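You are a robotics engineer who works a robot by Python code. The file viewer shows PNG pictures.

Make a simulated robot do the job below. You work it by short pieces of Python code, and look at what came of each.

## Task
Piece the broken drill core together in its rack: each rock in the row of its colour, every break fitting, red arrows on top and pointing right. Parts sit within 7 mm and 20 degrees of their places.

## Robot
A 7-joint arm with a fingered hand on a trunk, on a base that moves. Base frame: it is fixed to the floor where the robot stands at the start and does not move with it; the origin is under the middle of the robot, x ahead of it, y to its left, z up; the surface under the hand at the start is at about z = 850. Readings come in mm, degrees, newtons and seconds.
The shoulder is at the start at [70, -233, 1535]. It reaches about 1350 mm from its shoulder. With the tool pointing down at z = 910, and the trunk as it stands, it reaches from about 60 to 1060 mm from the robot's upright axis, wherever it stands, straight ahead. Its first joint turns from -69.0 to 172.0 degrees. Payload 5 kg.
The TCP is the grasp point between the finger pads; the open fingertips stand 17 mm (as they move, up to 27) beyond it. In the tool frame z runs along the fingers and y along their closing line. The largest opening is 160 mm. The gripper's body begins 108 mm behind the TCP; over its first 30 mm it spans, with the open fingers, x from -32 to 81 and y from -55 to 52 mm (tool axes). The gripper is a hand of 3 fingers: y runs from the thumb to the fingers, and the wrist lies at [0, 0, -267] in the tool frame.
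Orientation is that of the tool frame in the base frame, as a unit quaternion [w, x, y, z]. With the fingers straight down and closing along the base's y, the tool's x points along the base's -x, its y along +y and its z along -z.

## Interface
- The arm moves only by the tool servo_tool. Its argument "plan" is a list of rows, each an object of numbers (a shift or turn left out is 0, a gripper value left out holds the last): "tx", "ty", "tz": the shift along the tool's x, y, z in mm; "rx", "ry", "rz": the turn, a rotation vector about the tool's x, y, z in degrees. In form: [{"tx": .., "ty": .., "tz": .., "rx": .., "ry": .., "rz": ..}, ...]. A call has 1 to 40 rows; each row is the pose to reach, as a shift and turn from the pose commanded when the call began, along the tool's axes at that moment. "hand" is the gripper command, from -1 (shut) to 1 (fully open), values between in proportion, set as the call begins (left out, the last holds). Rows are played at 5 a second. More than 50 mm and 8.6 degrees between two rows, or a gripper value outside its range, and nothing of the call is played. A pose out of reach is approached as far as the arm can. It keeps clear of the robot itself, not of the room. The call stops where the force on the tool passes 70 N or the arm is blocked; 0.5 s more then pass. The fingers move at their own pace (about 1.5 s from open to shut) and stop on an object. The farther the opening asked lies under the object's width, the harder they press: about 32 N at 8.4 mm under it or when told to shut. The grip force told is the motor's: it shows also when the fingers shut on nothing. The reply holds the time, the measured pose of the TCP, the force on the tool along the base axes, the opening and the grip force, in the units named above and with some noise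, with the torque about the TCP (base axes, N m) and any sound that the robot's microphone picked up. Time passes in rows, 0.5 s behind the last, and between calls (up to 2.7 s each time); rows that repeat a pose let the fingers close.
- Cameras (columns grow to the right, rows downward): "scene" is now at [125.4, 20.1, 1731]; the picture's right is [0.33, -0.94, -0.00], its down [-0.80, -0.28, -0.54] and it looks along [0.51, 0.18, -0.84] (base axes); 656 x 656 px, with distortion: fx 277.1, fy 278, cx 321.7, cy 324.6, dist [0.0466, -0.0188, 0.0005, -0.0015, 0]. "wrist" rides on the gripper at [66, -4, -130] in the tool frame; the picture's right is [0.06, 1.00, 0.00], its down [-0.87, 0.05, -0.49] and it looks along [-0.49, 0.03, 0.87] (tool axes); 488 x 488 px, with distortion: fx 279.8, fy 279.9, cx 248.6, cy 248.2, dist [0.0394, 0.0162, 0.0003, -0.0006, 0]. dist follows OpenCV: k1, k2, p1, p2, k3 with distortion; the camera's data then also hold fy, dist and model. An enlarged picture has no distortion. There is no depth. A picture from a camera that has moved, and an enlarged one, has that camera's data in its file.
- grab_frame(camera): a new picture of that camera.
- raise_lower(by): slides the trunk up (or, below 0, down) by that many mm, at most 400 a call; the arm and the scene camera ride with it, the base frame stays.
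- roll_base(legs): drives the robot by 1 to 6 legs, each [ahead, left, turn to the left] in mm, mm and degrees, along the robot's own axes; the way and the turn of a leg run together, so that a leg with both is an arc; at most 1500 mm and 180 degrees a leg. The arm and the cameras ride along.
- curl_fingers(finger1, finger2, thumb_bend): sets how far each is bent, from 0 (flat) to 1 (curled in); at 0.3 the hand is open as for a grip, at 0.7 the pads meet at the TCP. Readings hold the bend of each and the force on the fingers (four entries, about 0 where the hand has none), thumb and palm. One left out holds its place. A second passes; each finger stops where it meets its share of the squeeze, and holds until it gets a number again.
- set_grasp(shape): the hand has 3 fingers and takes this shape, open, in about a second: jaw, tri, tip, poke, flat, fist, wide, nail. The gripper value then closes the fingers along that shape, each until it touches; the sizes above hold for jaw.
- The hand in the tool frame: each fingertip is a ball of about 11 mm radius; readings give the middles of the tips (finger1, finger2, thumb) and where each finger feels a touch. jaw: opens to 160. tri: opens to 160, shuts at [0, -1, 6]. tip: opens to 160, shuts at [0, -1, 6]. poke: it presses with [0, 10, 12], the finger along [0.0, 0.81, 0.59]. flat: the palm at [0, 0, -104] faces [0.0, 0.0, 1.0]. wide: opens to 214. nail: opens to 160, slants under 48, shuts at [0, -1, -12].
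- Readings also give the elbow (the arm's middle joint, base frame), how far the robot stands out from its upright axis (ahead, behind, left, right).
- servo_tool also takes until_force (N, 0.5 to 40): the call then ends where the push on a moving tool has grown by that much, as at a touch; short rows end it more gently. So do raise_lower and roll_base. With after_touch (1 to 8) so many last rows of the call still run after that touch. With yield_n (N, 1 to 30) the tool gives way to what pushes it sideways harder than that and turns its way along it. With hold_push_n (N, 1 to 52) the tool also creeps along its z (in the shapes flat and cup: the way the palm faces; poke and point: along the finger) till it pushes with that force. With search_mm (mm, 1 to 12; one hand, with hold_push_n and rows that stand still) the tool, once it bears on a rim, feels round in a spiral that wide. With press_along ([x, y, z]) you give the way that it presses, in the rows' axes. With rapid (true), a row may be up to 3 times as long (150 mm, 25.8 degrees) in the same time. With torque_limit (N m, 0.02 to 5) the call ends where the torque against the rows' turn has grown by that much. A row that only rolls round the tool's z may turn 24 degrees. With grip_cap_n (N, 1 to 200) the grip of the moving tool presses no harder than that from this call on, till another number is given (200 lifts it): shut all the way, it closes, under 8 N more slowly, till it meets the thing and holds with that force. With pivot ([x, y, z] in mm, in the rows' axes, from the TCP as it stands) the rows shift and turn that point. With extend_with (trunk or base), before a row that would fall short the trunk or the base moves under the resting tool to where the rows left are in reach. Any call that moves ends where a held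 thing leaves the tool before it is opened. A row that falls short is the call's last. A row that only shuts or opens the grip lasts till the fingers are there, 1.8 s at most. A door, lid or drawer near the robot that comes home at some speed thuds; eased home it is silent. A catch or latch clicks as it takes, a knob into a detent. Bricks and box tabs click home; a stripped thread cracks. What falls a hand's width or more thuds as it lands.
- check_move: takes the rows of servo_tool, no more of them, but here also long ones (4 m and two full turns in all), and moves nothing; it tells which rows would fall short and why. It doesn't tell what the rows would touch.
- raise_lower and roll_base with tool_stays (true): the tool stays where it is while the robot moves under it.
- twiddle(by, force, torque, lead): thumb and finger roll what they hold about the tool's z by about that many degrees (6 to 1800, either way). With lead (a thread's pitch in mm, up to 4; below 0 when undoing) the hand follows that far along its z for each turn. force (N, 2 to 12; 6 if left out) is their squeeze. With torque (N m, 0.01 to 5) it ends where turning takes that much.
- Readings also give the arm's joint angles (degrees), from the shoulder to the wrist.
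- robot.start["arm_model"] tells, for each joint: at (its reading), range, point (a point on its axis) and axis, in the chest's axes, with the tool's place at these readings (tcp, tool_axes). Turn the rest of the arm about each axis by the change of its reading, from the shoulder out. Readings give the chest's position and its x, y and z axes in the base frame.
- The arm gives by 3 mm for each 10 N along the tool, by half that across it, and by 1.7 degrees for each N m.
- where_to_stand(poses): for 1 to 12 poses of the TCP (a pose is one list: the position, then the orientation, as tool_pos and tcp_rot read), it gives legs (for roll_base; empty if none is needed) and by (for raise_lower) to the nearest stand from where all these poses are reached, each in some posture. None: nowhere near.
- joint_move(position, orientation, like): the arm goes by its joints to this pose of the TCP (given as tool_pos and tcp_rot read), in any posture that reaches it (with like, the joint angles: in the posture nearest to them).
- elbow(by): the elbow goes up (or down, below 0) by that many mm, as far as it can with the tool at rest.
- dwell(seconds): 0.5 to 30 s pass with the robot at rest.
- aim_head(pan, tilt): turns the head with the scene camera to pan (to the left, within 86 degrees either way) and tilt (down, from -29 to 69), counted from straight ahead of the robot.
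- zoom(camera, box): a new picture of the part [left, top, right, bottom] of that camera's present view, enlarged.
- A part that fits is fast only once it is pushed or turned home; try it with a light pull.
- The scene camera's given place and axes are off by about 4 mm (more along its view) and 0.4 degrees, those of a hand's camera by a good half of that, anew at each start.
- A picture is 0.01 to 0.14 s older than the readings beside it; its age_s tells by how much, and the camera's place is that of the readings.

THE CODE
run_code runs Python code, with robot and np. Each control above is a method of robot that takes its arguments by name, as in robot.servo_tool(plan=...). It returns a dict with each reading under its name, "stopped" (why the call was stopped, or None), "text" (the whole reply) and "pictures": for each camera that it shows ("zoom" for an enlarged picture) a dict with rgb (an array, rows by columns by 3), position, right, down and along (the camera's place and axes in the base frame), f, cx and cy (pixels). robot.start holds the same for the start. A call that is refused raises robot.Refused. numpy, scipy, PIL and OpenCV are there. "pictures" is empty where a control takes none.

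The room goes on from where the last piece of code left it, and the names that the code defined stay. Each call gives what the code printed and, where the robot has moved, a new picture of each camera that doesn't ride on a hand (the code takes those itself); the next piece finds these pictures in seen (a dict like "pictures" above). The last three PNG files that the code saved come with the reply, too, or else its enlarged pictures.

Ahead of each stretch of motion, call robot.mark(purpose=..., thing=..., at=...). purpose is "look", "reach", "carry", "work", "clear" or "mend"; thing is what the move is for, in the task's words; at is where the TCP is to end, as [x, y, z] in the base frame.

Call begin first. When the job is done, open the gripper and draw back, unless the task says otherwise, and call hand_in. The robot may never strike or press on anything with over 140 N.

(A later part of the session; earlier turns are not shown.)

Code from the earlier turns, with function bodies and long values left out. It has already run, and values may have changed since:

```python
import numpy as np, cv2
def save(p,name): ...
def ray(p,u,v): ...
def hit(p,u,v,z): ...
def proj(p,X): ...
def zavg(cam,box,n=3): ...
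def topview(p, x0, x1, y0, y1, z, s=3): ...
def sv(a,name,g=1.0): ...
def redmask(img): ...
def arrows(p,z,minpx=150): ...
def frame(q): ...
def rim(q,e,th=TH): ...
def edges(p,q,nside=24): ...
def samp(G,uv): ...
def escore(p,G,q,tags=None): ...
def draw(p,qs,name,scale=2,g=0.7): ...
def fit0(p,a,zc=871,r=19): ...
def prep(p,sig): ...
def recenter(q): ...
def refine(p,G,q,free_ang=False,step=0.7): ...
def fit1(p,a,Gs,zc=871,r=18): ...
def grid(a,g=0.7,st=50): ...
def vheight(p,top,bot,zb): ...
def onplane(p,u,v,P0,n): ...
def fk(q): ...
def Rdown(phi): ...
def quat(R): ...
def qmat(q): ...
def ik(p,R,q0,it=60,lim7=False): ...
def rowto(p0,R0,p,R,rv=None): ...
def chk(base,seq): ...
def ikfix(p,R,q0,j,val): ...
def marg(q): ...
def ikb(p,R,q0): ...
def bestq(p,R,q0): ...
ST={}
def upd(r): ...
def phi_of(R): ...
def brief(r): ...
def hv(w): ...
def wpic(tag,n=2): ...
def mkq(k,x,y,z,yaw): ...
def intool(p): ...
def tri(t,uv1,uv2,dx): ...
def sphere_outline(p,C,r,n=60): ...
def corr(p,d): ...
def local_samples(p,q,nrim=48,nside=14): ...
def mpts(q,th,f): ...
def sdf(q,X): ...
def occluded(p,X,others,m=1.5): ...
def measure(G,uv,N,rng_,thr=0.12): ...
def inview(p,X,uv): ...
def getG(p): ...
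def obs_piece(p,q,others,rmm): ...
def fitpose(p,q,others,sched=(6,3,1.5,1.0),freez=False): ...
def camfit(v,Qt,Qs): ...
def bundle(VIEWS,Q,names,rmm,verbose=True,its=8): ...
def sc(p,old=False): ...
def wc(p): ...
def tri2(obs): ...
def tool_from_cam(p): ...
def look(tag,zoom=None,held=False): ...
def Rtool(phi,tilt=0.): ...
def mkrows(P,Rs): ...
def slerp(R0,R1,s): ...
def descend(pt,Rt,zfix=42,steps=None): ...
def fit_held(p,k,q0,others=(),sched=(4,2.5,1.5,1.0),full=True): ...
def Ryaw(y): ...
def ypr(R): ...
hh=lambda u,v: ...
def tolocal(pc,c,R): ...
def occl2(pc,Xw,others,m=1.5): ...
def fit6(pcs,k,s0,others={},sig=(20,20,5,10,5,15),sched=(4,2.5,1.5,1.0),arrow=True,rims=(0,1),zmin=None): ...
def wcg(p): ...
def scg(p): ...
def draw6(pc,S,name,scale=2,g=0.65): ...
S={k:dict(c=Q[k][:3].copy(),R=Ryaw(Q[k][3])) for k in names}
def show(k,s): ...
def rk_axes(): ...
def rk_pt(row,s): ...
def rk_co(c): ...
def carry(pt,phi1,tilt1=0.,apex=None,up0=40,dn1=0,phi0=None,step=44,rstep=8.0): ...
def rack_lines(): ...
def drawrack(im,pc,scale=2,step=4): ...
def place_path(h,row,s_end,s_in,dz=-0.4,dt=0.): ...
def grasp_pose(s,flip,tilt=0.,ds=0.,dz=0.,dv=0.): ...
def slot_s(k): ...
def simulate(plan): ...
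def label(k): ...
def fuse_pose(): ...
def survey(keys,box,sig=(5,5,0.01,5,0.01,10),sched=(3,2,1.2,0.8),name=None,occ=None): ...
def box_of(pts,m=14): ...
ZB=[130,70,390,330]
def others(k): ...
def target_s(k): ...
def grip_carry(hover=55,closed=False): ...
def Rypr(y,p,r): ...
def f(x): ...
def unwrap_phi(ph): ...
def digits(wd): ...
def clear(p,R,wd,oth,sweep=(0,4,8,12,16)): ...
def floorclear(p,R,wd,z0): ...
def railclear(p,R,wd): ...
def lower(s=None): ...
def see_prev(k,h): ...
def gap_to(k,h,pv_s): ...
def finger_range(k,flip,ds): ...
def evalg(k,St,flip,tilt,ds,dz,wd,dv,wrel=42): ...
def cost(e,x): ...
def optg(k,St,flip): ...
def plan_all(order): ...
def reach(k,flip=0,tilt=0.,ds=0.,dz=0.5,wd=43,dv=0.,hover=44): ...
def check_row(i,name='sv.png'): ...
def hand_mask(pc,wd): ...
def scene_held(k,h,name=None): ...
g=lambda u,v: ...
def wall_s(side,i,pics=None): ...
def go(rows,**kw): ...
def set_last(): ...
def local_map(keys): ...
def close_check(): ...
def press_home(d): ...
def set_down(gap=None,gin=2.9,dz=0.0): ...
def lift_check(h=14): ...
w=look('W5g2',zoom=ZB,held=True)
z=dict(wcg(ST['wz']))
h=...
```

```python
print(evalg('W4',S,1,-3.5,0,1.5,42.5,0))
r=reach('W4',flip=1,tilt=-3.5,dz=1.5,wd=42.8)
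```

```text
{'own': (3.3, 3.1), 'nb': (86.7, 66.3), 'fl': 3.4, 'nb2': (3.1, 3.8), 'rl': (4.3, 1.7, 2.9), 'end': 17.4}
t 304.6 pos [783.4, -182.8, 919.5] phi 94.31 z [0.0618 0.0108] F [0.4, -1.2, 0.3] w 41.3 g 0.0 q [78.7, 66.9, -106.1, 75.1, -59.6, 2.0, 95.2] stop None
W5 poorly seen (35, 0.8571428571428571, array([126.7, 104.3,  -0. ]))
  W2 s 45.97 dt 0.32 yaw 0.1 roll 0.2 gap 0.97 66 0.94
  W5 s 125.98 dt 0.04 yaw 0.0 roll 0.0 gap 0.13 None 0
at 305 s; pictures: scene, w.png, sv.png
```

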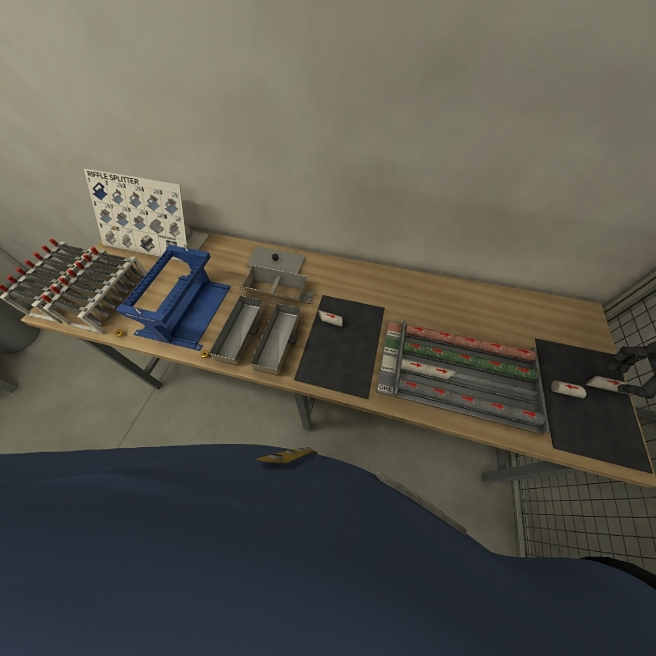

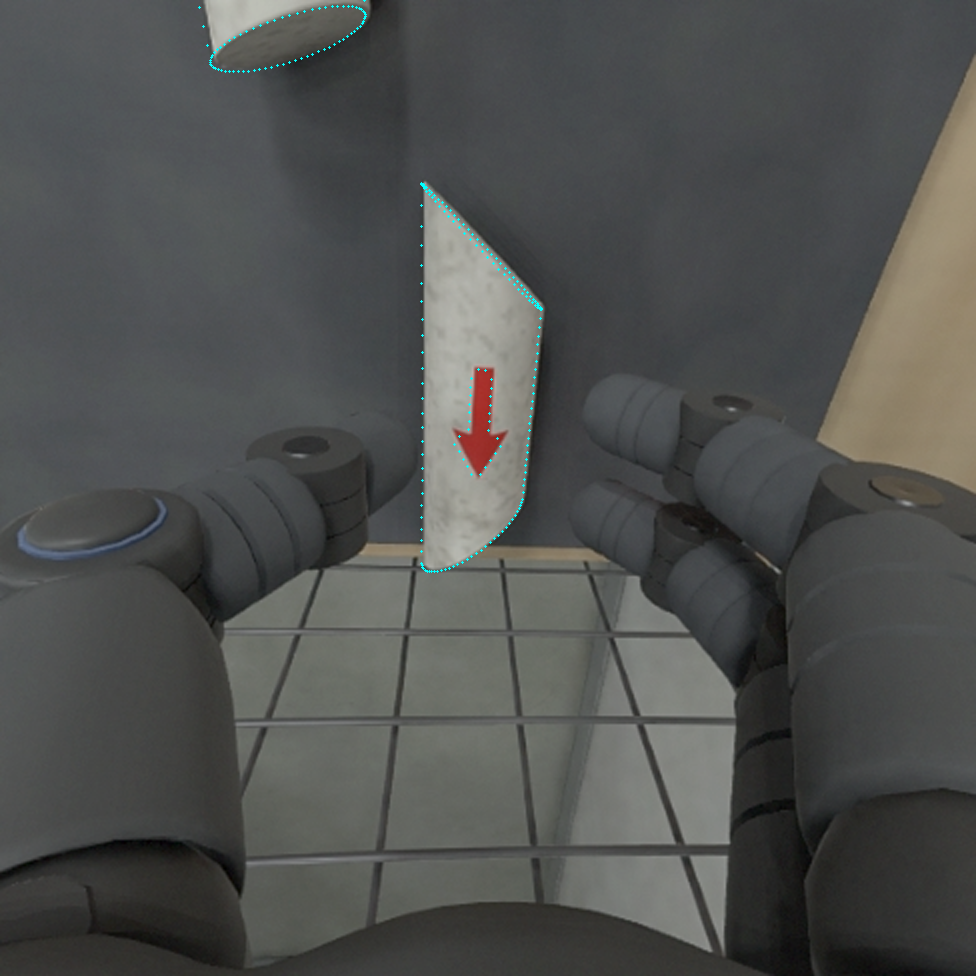

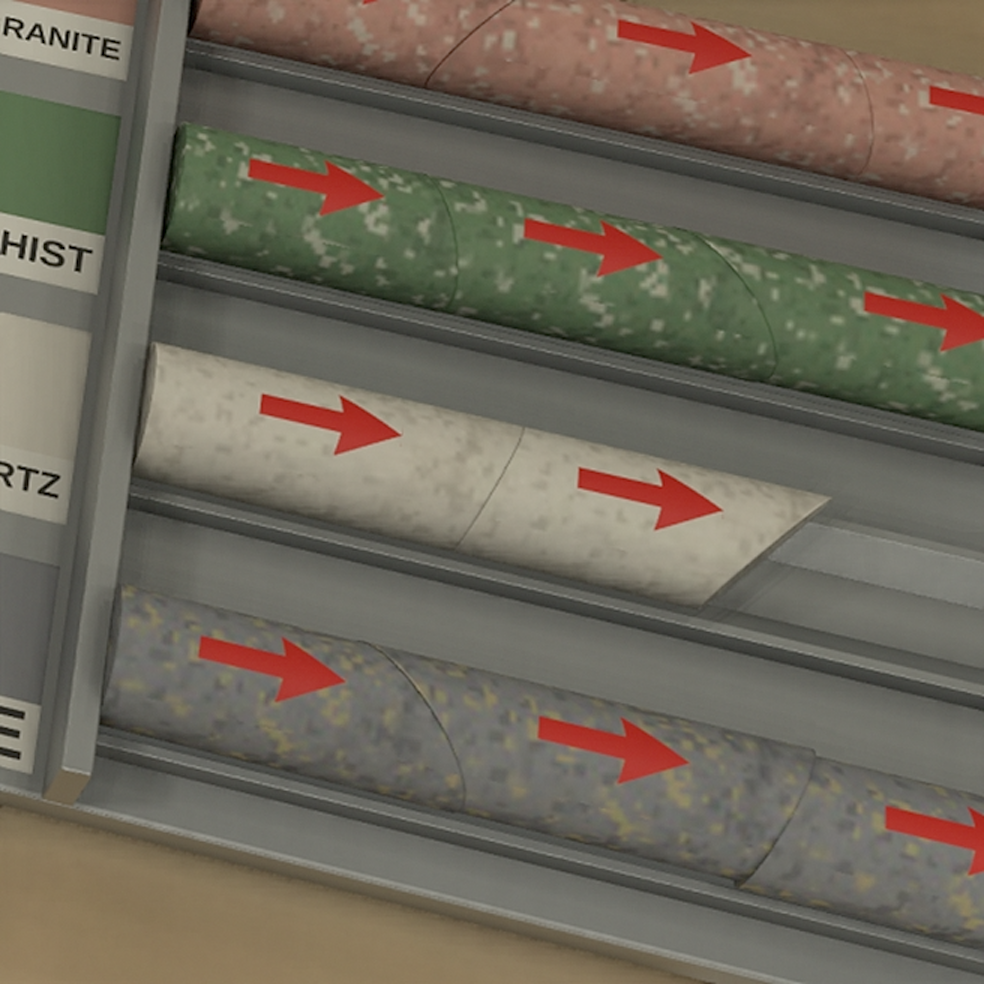

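```python
lower();close_check();r=grip_carry(closed=True)
```

```text
map W4 [ 780.29 -183.15  871.2 ] ypr [-86.17   0.     0.  ] None 0 0
seen W4 [ 781.08 -182.05  871.1 ] ypr [-86.13  -0.     0.15] 76 0.074 0.92
t 306.9 pos [780.5, -182.6, 880.2] phi 94.13 z [0.0621 0.0022] F [-0.4, -0.1, 0.2] w 41.3 g 0.0 q [76.2, 65.3, -107.7, 73.4, -55.6, 1.9, 95.5] stop None
in tool [-0.41 -1.02  7.78] want [-0.   -0.79  7.  ] roll -0.2 inl 0.92 fingerF [0.1, 0.0, 0.1, 0.0, 0.0, 0.0] None
t 308.1 pos [780.3, -182.6, 879.7] phi 94.13 z [0.0621 0.0022] F [-0.5, -0.2, 0.6] w 30.3 g 20.7 q [76.1, 65.3, -107.7, 73.4, -55.6, 2.0, 95.5] stop None
[[14.6, 17.8, 5.7], [-15.1, 18.8, 5.5], [-0.4, -16.6, 4.9]] [8.9, 8.7, 0.0, 0.0, 18.0, 0.1] [[14.9, 25.9, 6.3], [-15.0, 26.4, 6.3], [-0.8, -26.3, 5.0]]
gripped [ 781.61 -181.23  870.78] ypr [-85.96  -0.27  -0.98] 74 0.105 0.91
in tool [-0.57  0.17  7.64]
t 311.8 pos [652.7, 228.4, 940.1] phi 93.49 z [0.0635 0.0033] F [0.0, 0.4, -3.1] w 30.1 g 19.8 q [78.1, 55.8, -106.7, 118.3, -67.2, -21.7, 145.7] stop None
touch [[15.2, 18.9, 6.2], [-15.4, 17.6, 6.1], [0.4, -17.2, 5.4]]
held W4 [653.22 226.34 929.97] ypr [-86.55   0.43  -1.08] 74 0.092 0.92
in tool [-0.81  0.1   8.46] rack [213.66 107.13  51.97]
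at 312 s; pictures: scene, low.png, w.png
```

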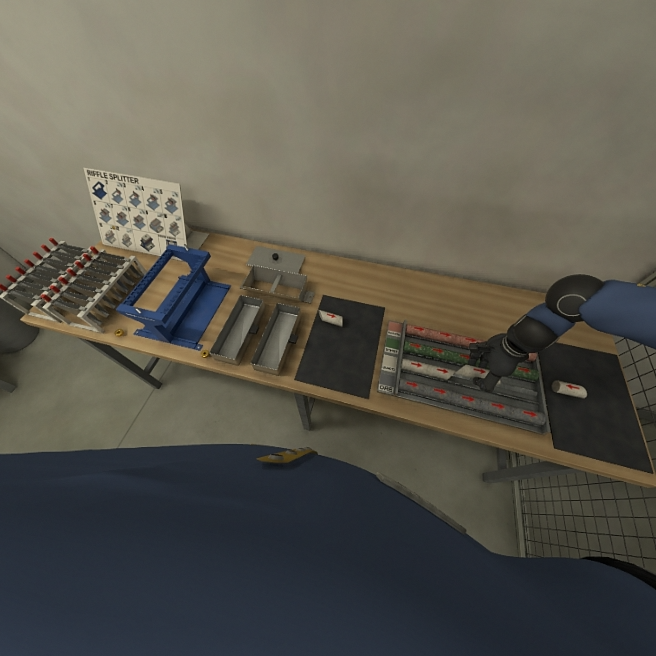

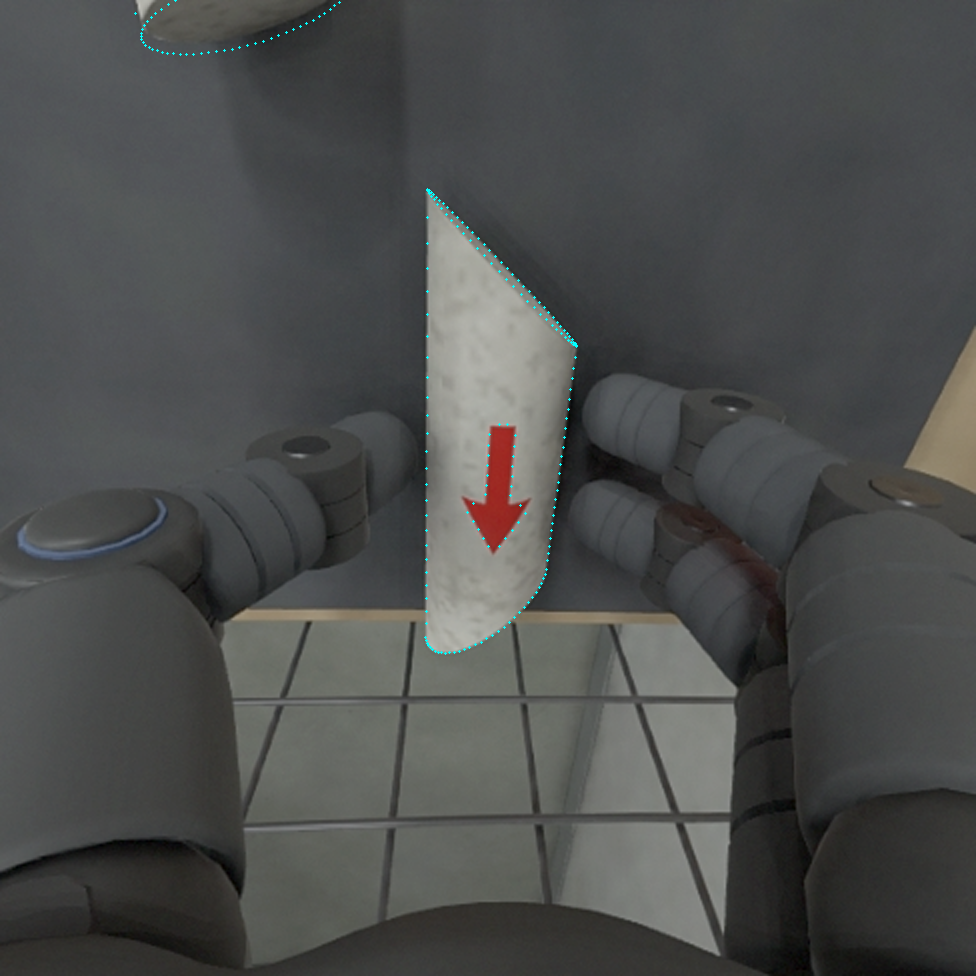

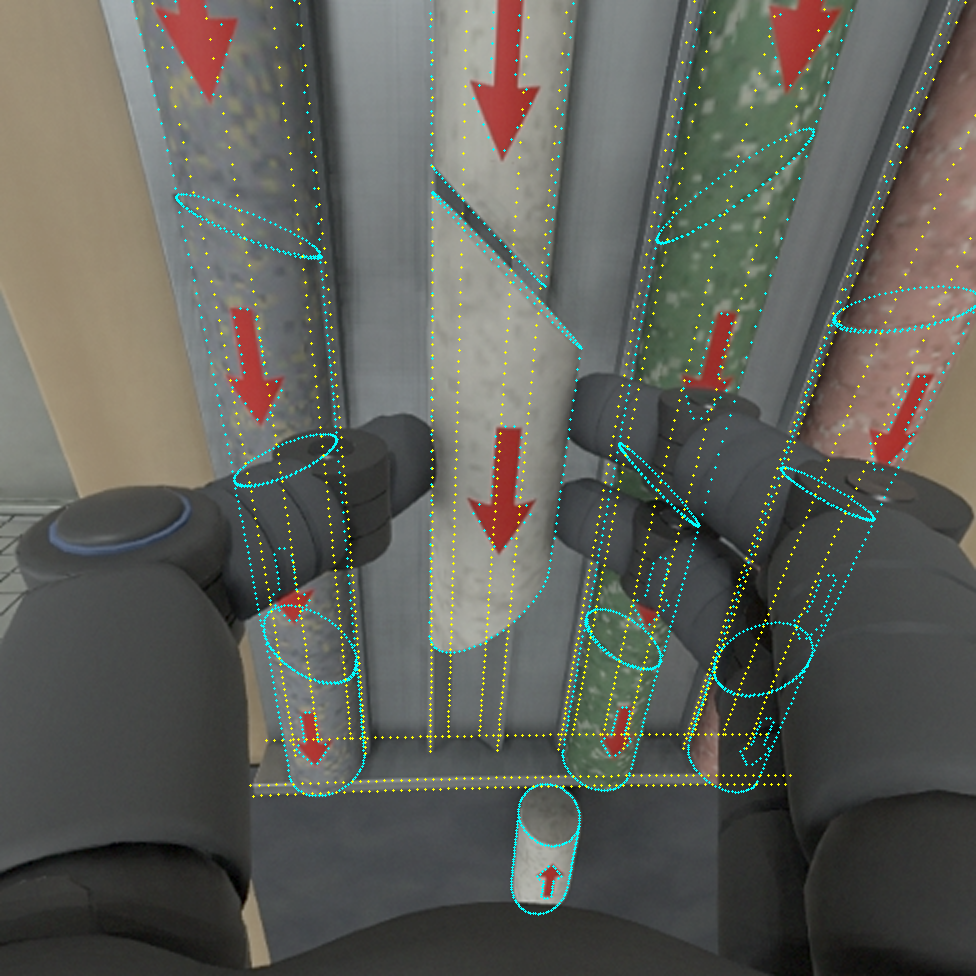

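```python
r=set_down()
```

```text
held: wrist [213.66 107.13  53.  ] scene [214.08 106.49  52.08] 45 0.98 ('prev', array([126.69, 105.86,  -0.  ]), 41, 0.93)
t 314.2 pos [648.6, 234.8, 886.1] phi 94.04 z [ 0.0793 -0.0028] F [-0.2, -2.3, -0.3] w 30.4 g 20.2 q [73.4, 54.1, -107.3, 115.2, -63.0, -25.9, 142.7] stop None
set W4 [649.61 232.5  879.33] ypr [-86.25  -0.47   0.25] 73 0.077 0.93
rack wrist [207.28 103.93   1.33] scene [208.31 104.14   0.22] 41 aim s 207.9 ('prev', array([126.45, 105.79,  -0.  ]), 'gap', 0.73) in tool [-1.41  0.09  8.63] tilt -4.5 [9.7, 9.6, 0.0, 0.0, 18.9, 0.0]
at 314 s; pictures: scene, sv.png, set.png
```

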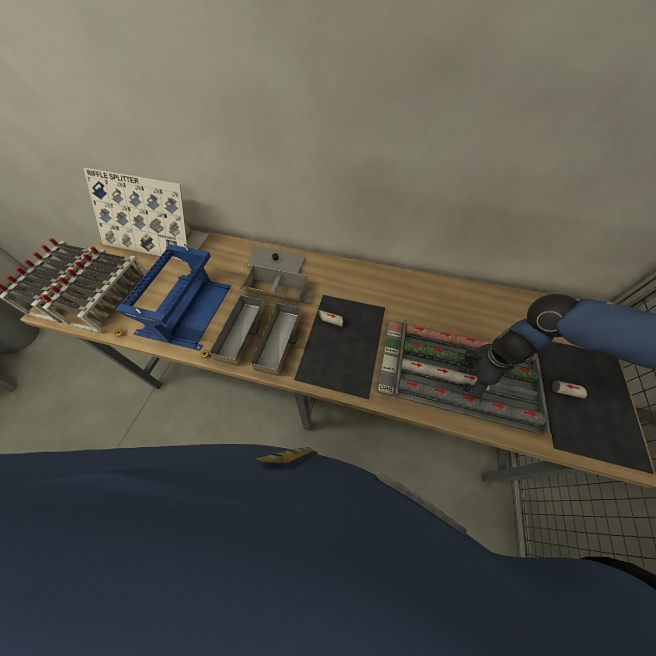

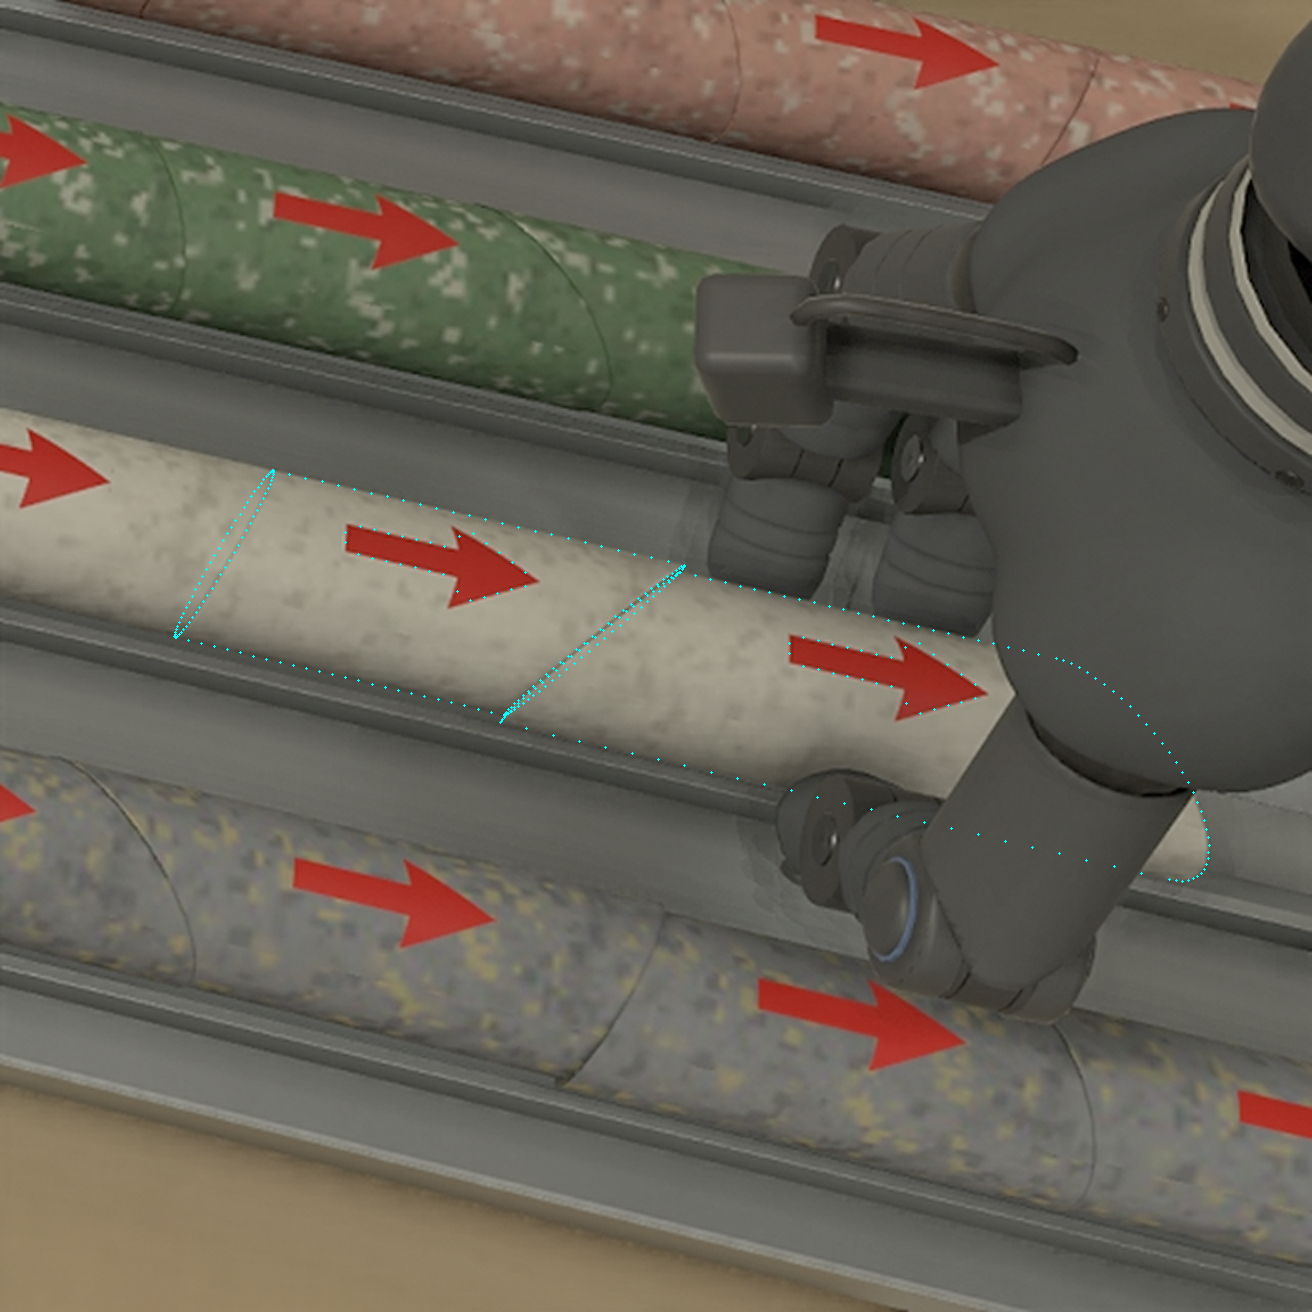

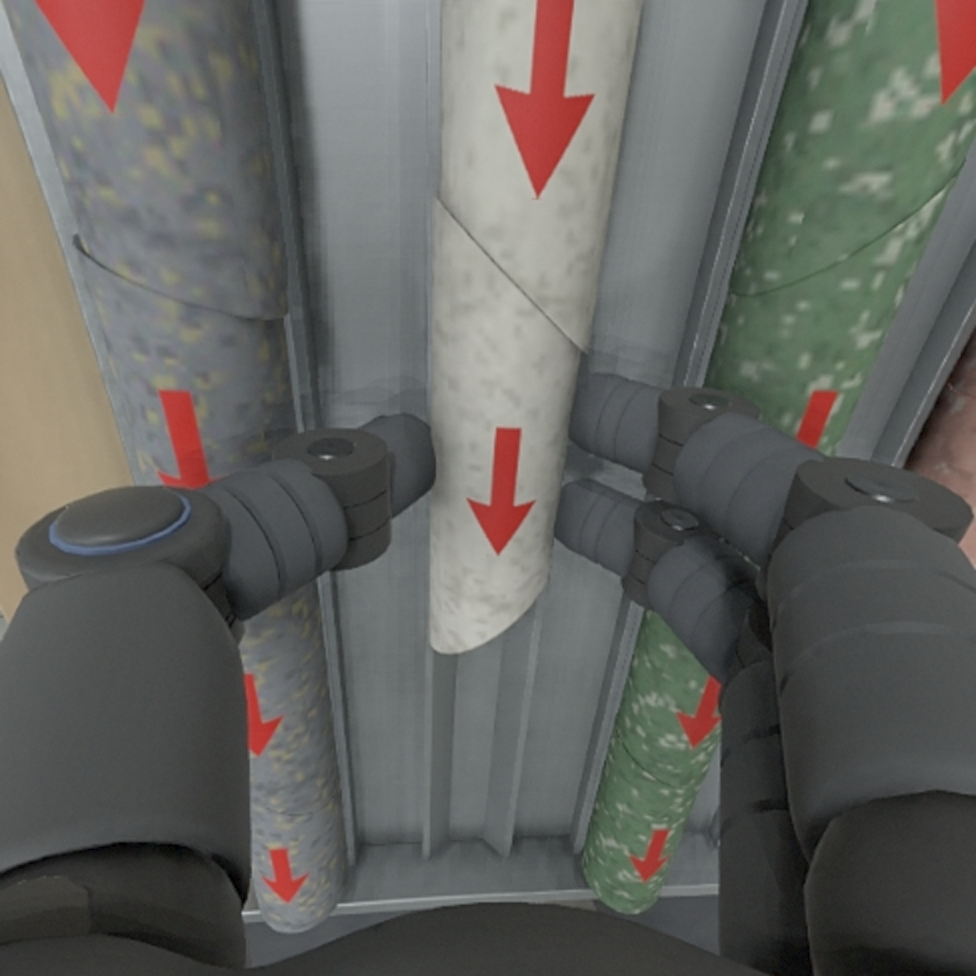

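```python
print(evalg('W1',S,0,-3.5,0,1.5,42.5,0))
r=reach('W1',flip=0,tilt=-3.5,dz=1.5,wd=42.8)
```

```text
{'own': (3.3, 3.1), 'nb': (99, 99), 'fl': 3.4, 'nb2': (2.6, 4.0), 'rl': (4.3, 1.7, 2.9), 'end': 12.4}
t 321.8 pos [741.0, 714.8, 917.0] phi -91.37 z [-0.0581 -0.0064] F [0.3, 0.3, -0.3] w 41.5 g 0.2 q [85.6, -0.2, -117.0, 84.4, -63.3, 1.0, -3.5] stop None
  W2 s 45.93 dt 0.45 yaw 0.1 roll -0.0 gap 0.93 72 0.89
  W5 s 126.62 dt -0.54 yaw 1.8 roll -3.7 gap 1.49 39 0.79
  W4 s 207.99 dt -0.62 yaw 0.1 roll 0.5 gap -0.02 73 0.95
at 322 s; pictures: scene, w.png, sv.png
```

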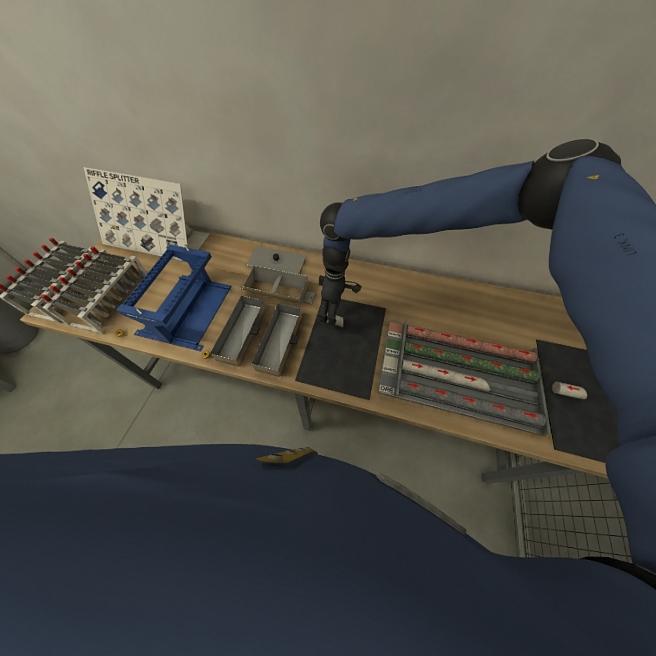

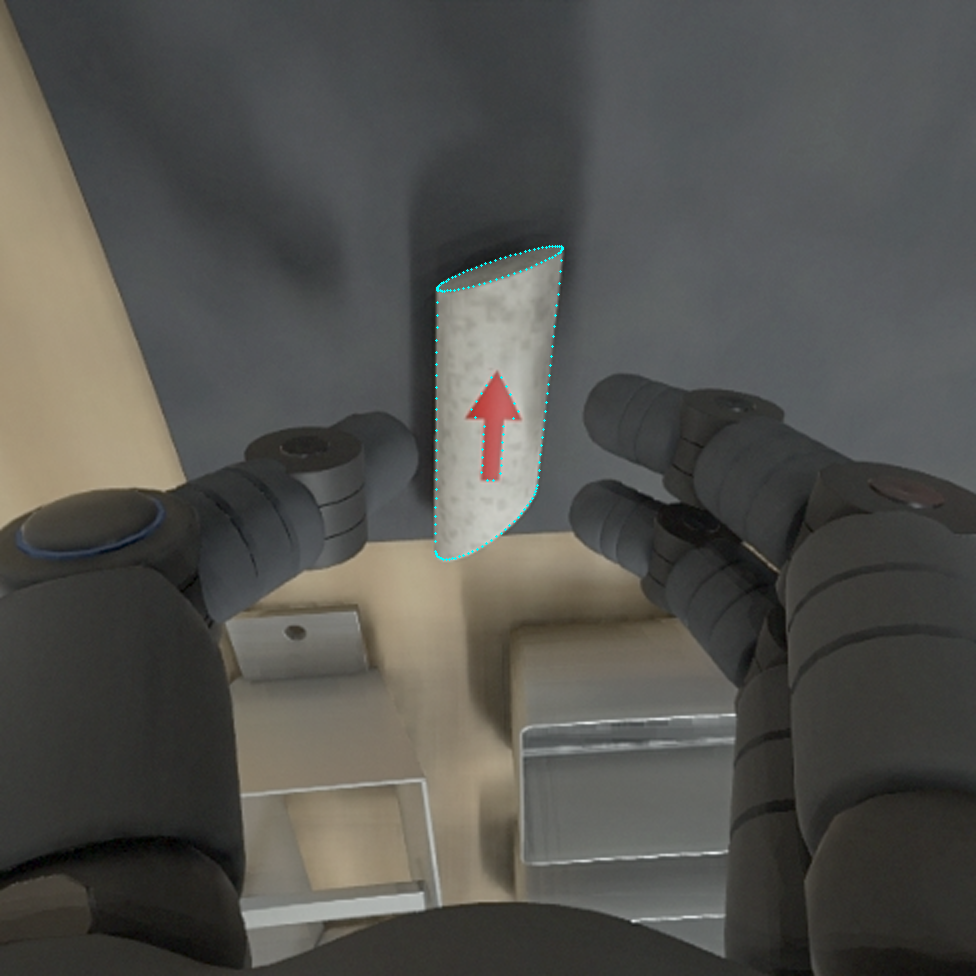

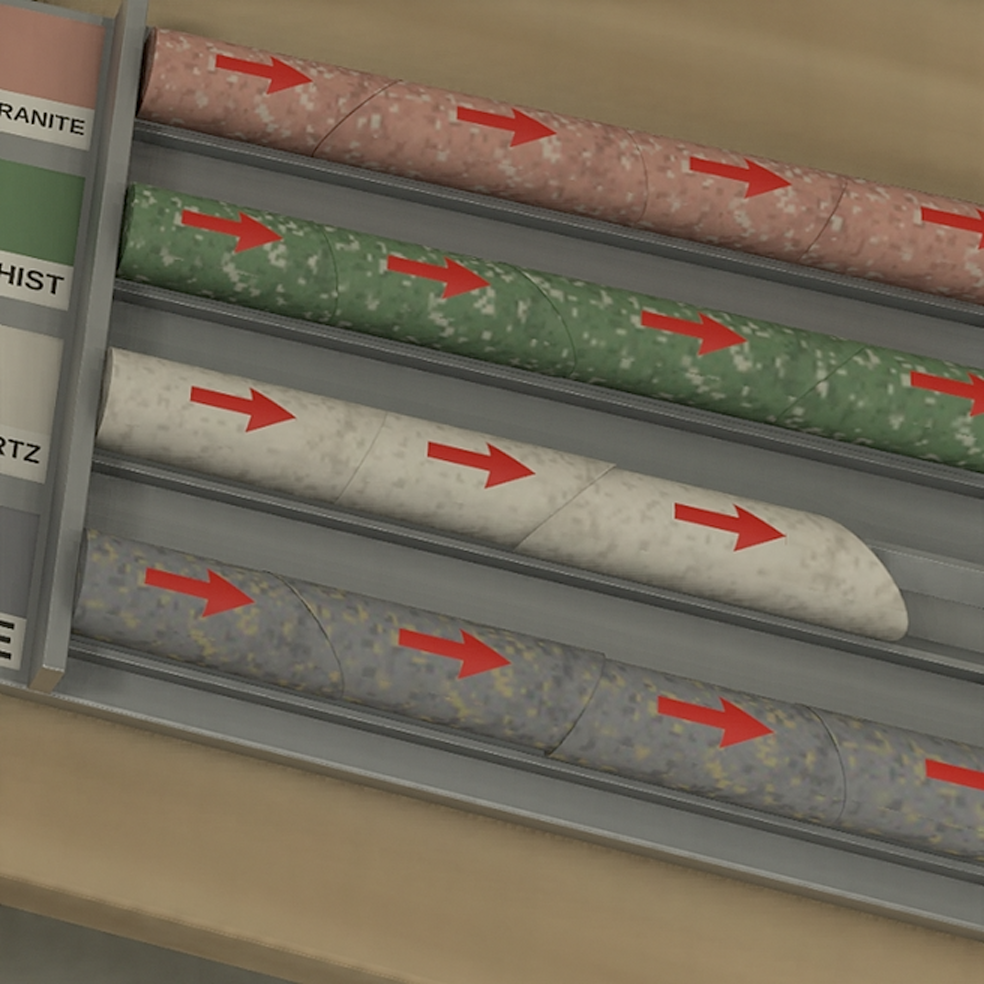

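```python
ST['G'].update(ds=1.5)
lower();close_check();r=grip_carry(closed=True)
```

```text
map W1 [739.8  714.69 871.23] ypr [-91.29   0.     0.  ] None 0 0
seen W1 [739.87 714.88 871.92] ypr [-91.39   0.     0.06] 86 0.078 1.0
t 324.1 pos [739.8, 713.7, 879.6] phi -91.06 z [-0.0622  0.0034] F [-0.5, 0.1, -0.2] w 41.5 g 0.1 q [82.8, -0.6, -118.3, 81.6, -61.3, 0.1, -6.0] stop None
in tool [-0.42 -0.41  6.87] want [-1.5  -0.79  7.  ] roll -0.2 inl 0.97 fingerF [0.0, 0.0, 0.0, 0.0, 0.0, 0.1] None
t 325.3 pos [739.9, 713.7, 879.4] phi -91.06 z [-0.0622  0.0034] F [1.4, 0.9, -0.6] w 30.2 g 19.7 q [82.8, -0.5, -118.3, 81.7, -61.3, 0.0, -6.0] stop None
[[14.2, 16.8, 5.9], [-15.5, 17.2, 5.8], [-0.1, -17.9, 4.2]] [9.8, 8.4, 0.1, 0.0, 18.9, 0.1] [[14.9, 25.3, 6.1], [-15.0, 25.5, 6.0], [-0.1, -26.7, 5.7]]
gripped [741.57 714.2  871.65] ypr [-91.52  -0.11  -0.33] 107 0.061 0.96
in tool [-0.4  -0.31  6.67]
t 329.7 pos [654.3, 138.2, 943.1] phi -86.50 z [-0.0647 -0.0105] F [-0.1, 0.2, -2.0] w 30.2 g 19.3 q [91.9, 57.6, -123.8, 112.2, -62.3, -8.5, -42.0] stop None
touch [[14.7, 17.5, 6.1], [-15.1, 17.3, 5.5], [-0.8, -17.6, 5.2]]
held W1 [654.73 138.55 935.87] ypr [-86.42  -0.64  -0.61] 103 0.069 0.94
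in tool [-0.54 -0.42  7.15] rack [301.37 102.95  57.87]
at 330 s; pictures: scene, low.png, w.png
```

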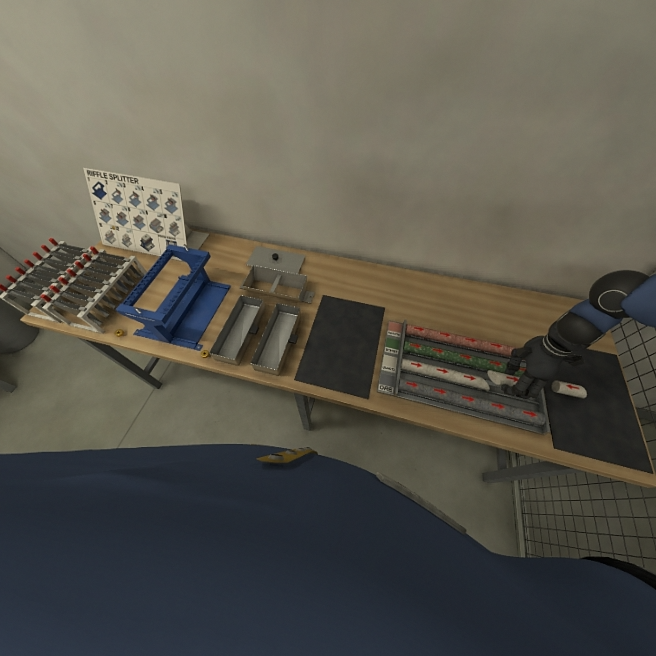

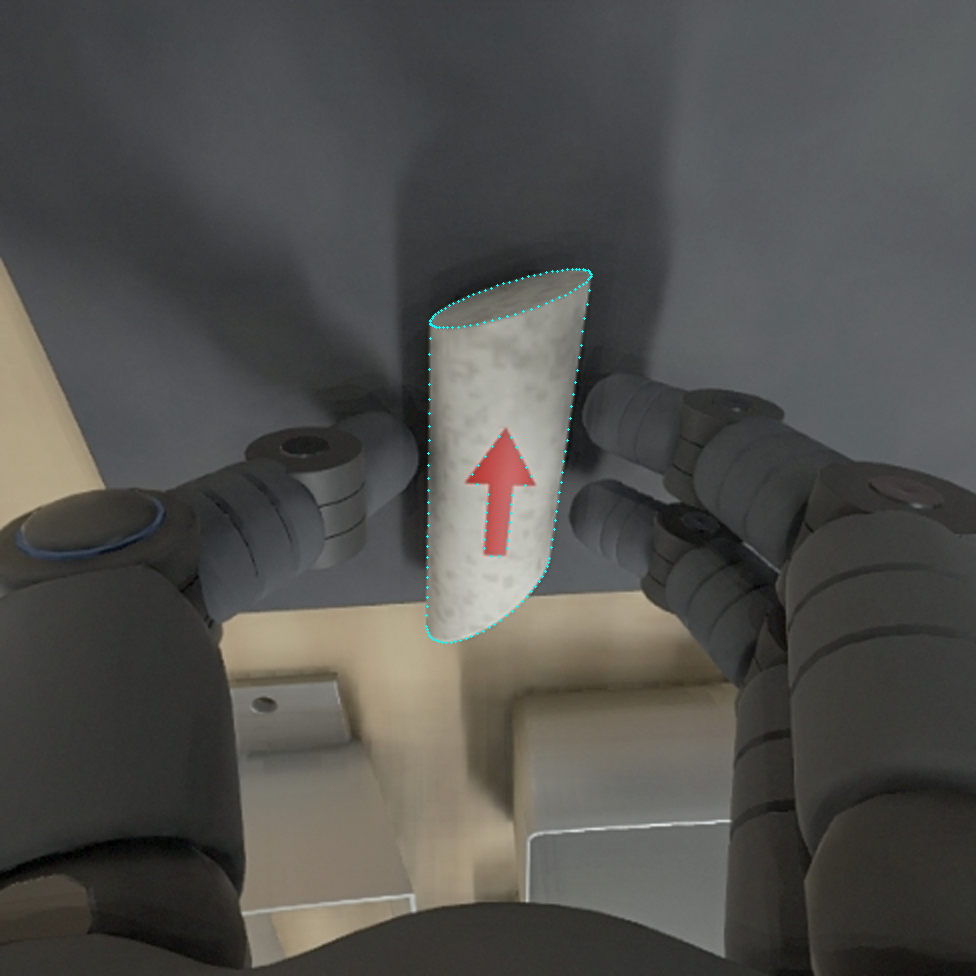

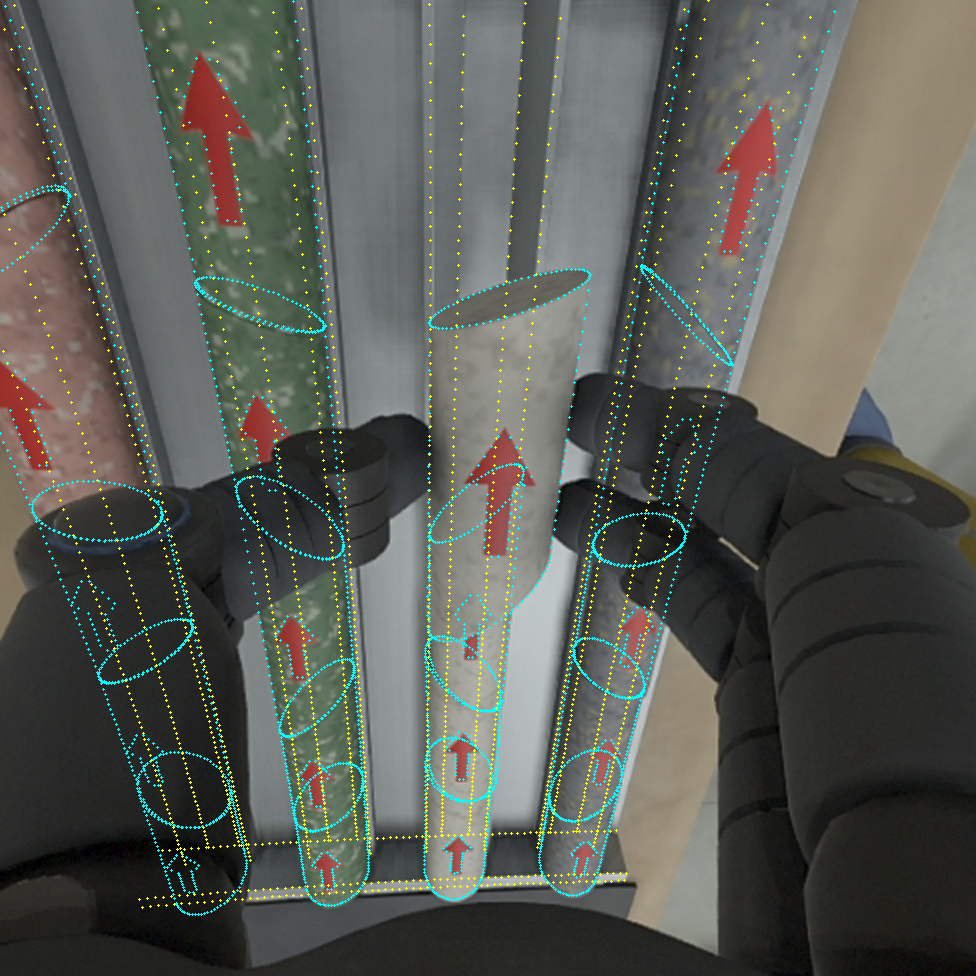

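```python
r=set_down()
```

```text
held: wrist [301.37 102.95  58.17] scene [302.   102.68  57.27] 50 0.92 ('prev', array([208.12, 104.47,  -0.  ]), 74, 0.97)
t 332.2 pos [656.3, 143.6, 886.4] phi -86.20 z [-0.0553  0.0052] F [-0.9, 1.0, 3.9] w 30.3 g 20.2 q [86.8, 55.6, -124.4, 108.2, -56.7, -10.4, -44.4] stop None
set W1 [657.78 144.62 880.28] ypr [-86.4    0.24   0.17] 101 0.058 0.88
rack wrist [295.51 106.38   2.28] scene [296.79 105.96   0.19] 42 aim s 297.38 ('prev', array([207.76, 104.47,  -0.  ]), 'gap', 0.26) in tool [-0.58 -0.33  7.  ] tilt -3.1 [10.3, 9.1, 0.0, 0.0, 19.4, 0.0]
at 332 s; pictures: scene, sv.png, set.png
```

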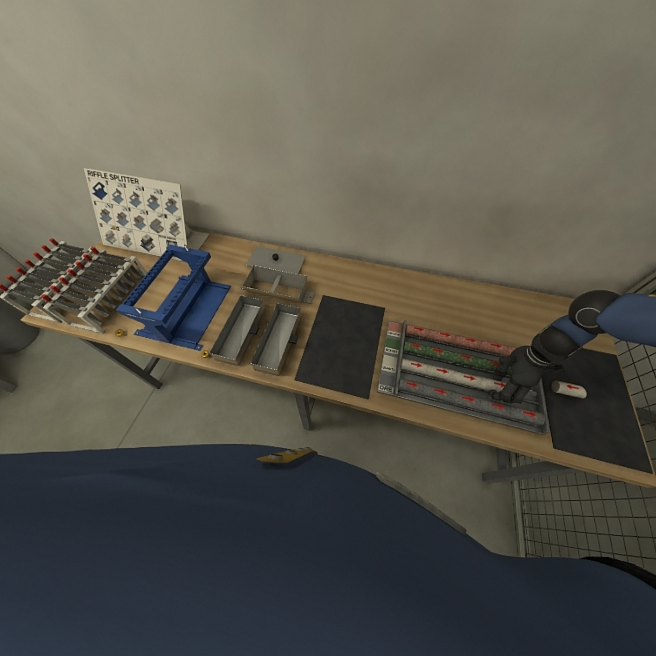

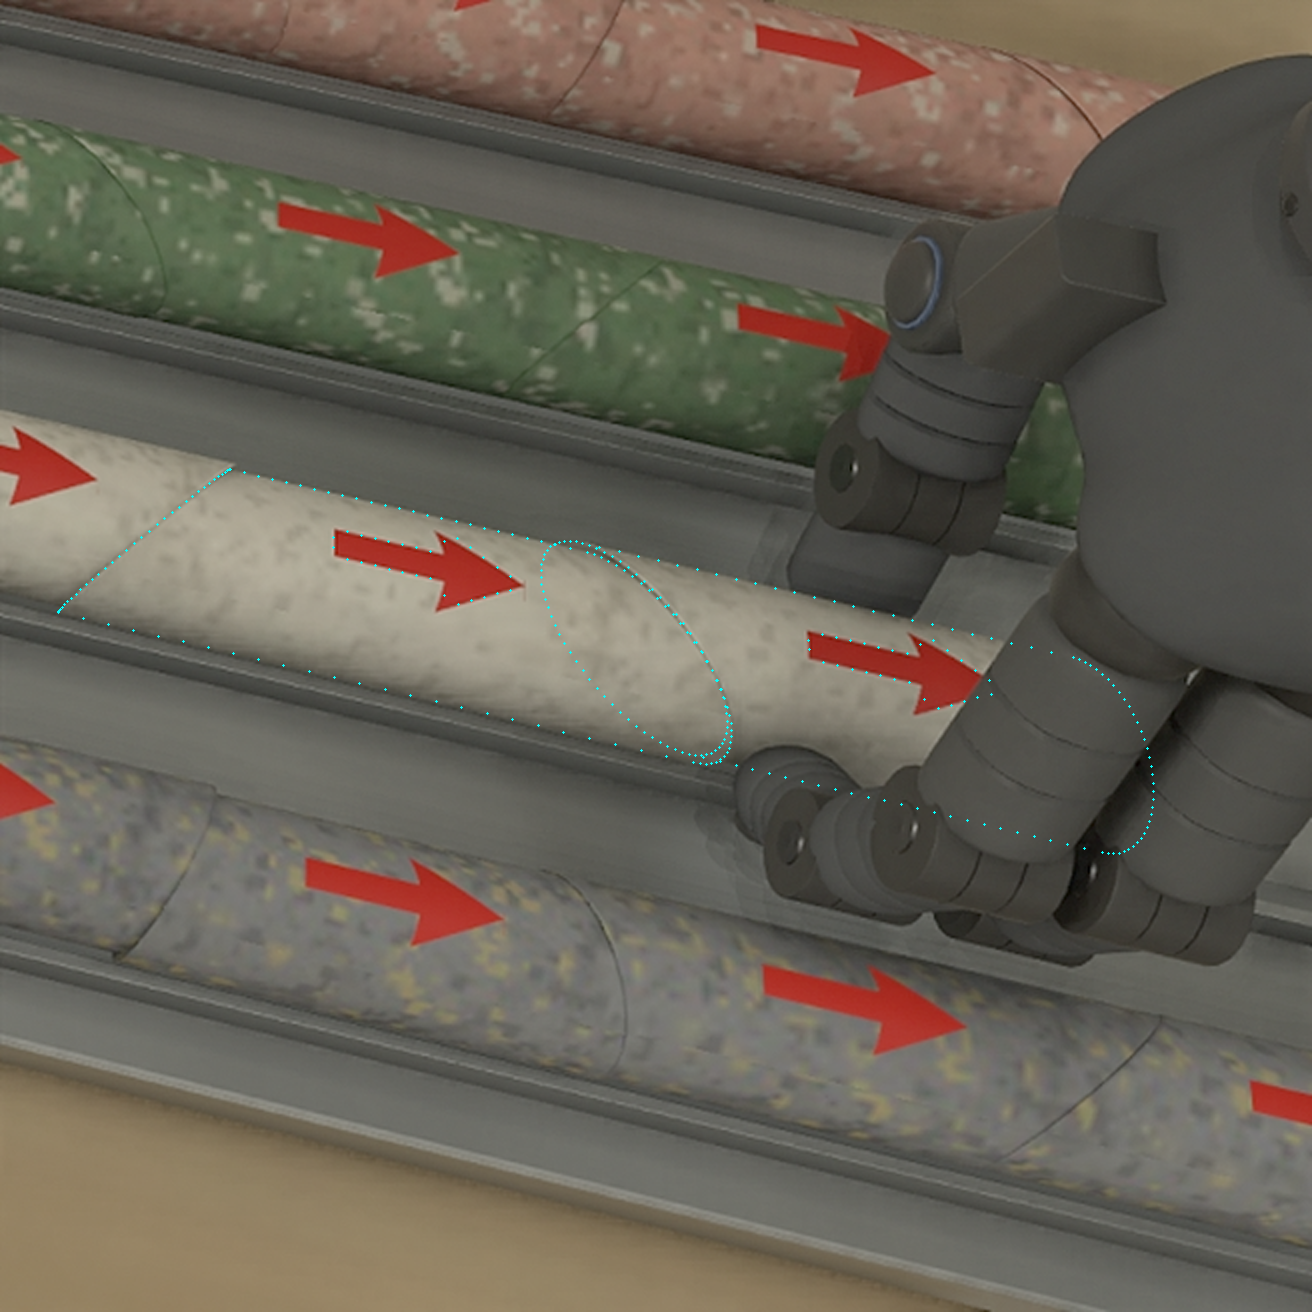

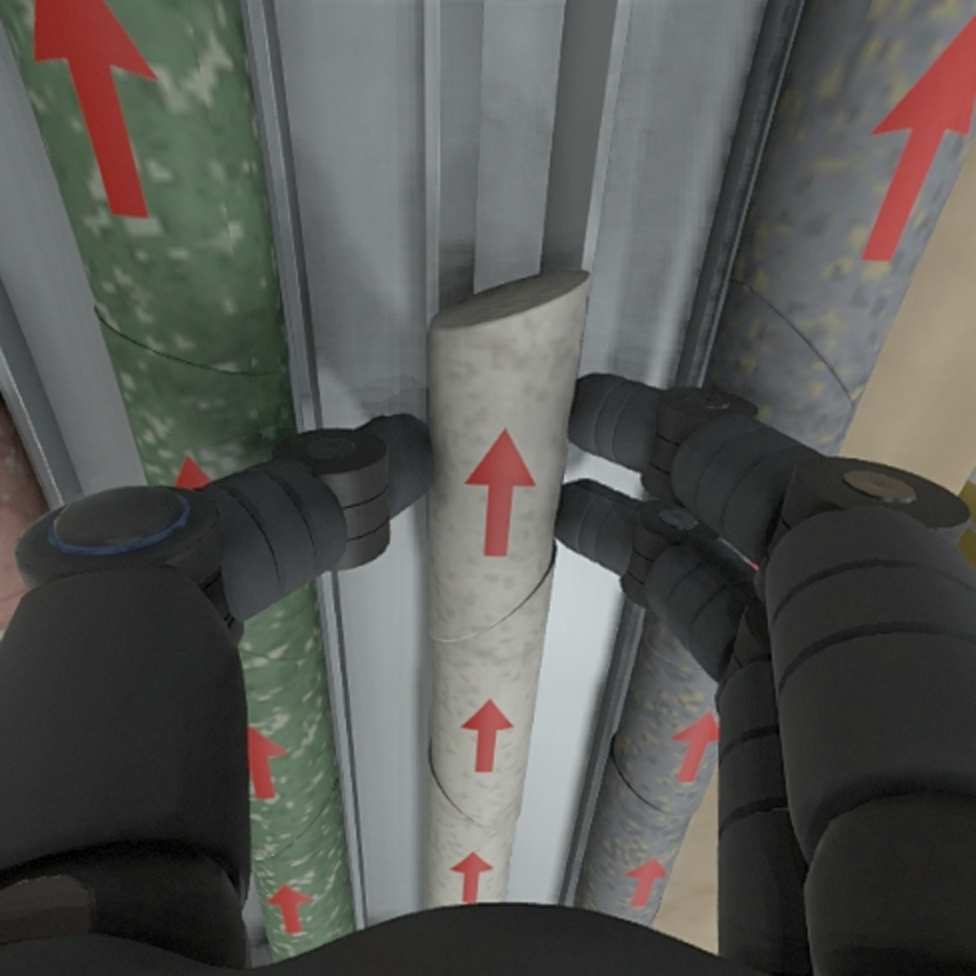

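```python
print(evalg('W3',S,1,-3.5,-1,1.5,42.5,0))
r=reach('W3',flip=1,tilt=-3.5,ds=-1,dz=1.5,wd=42.8)
```

```text
{'own': (3.3, 3.1), 'nb': (69.9, 80.7), 'fl': 3.4, 'nb2': (2.8, 3.3), 'rl': (4.3, 1.7, 2.9), 'end': 21.0}
t 336.9 pos [722.4, -64.4, 920.1] phi -85.30 z [-0.0607 -0.0039] F [0.1, -0.4, -0.1] w 42.0 g 0.1 q [89.2, 64.1, -121.9, 90.5, -60.6, 0.3, -68.6] stop None
  W2 s 45.72 dt 0.31 yaw 0.1 roll 0.2 gap 0.72 72 0.86
  W5 s 126.45 dt -0.77 yaw 2.0 roll -3.9 gap 1.61 41 0.76
  W4 s 207.81 dt -0.88 yaw -0.2 roll 0.7 gap -0.10 61 0.9
  W1 s 297.14 dt 0.69 yaw 0.0 roll 0.2 gap 0.74 71 0.94
at 337 s; pictures: scene, w.png, sv.png
```

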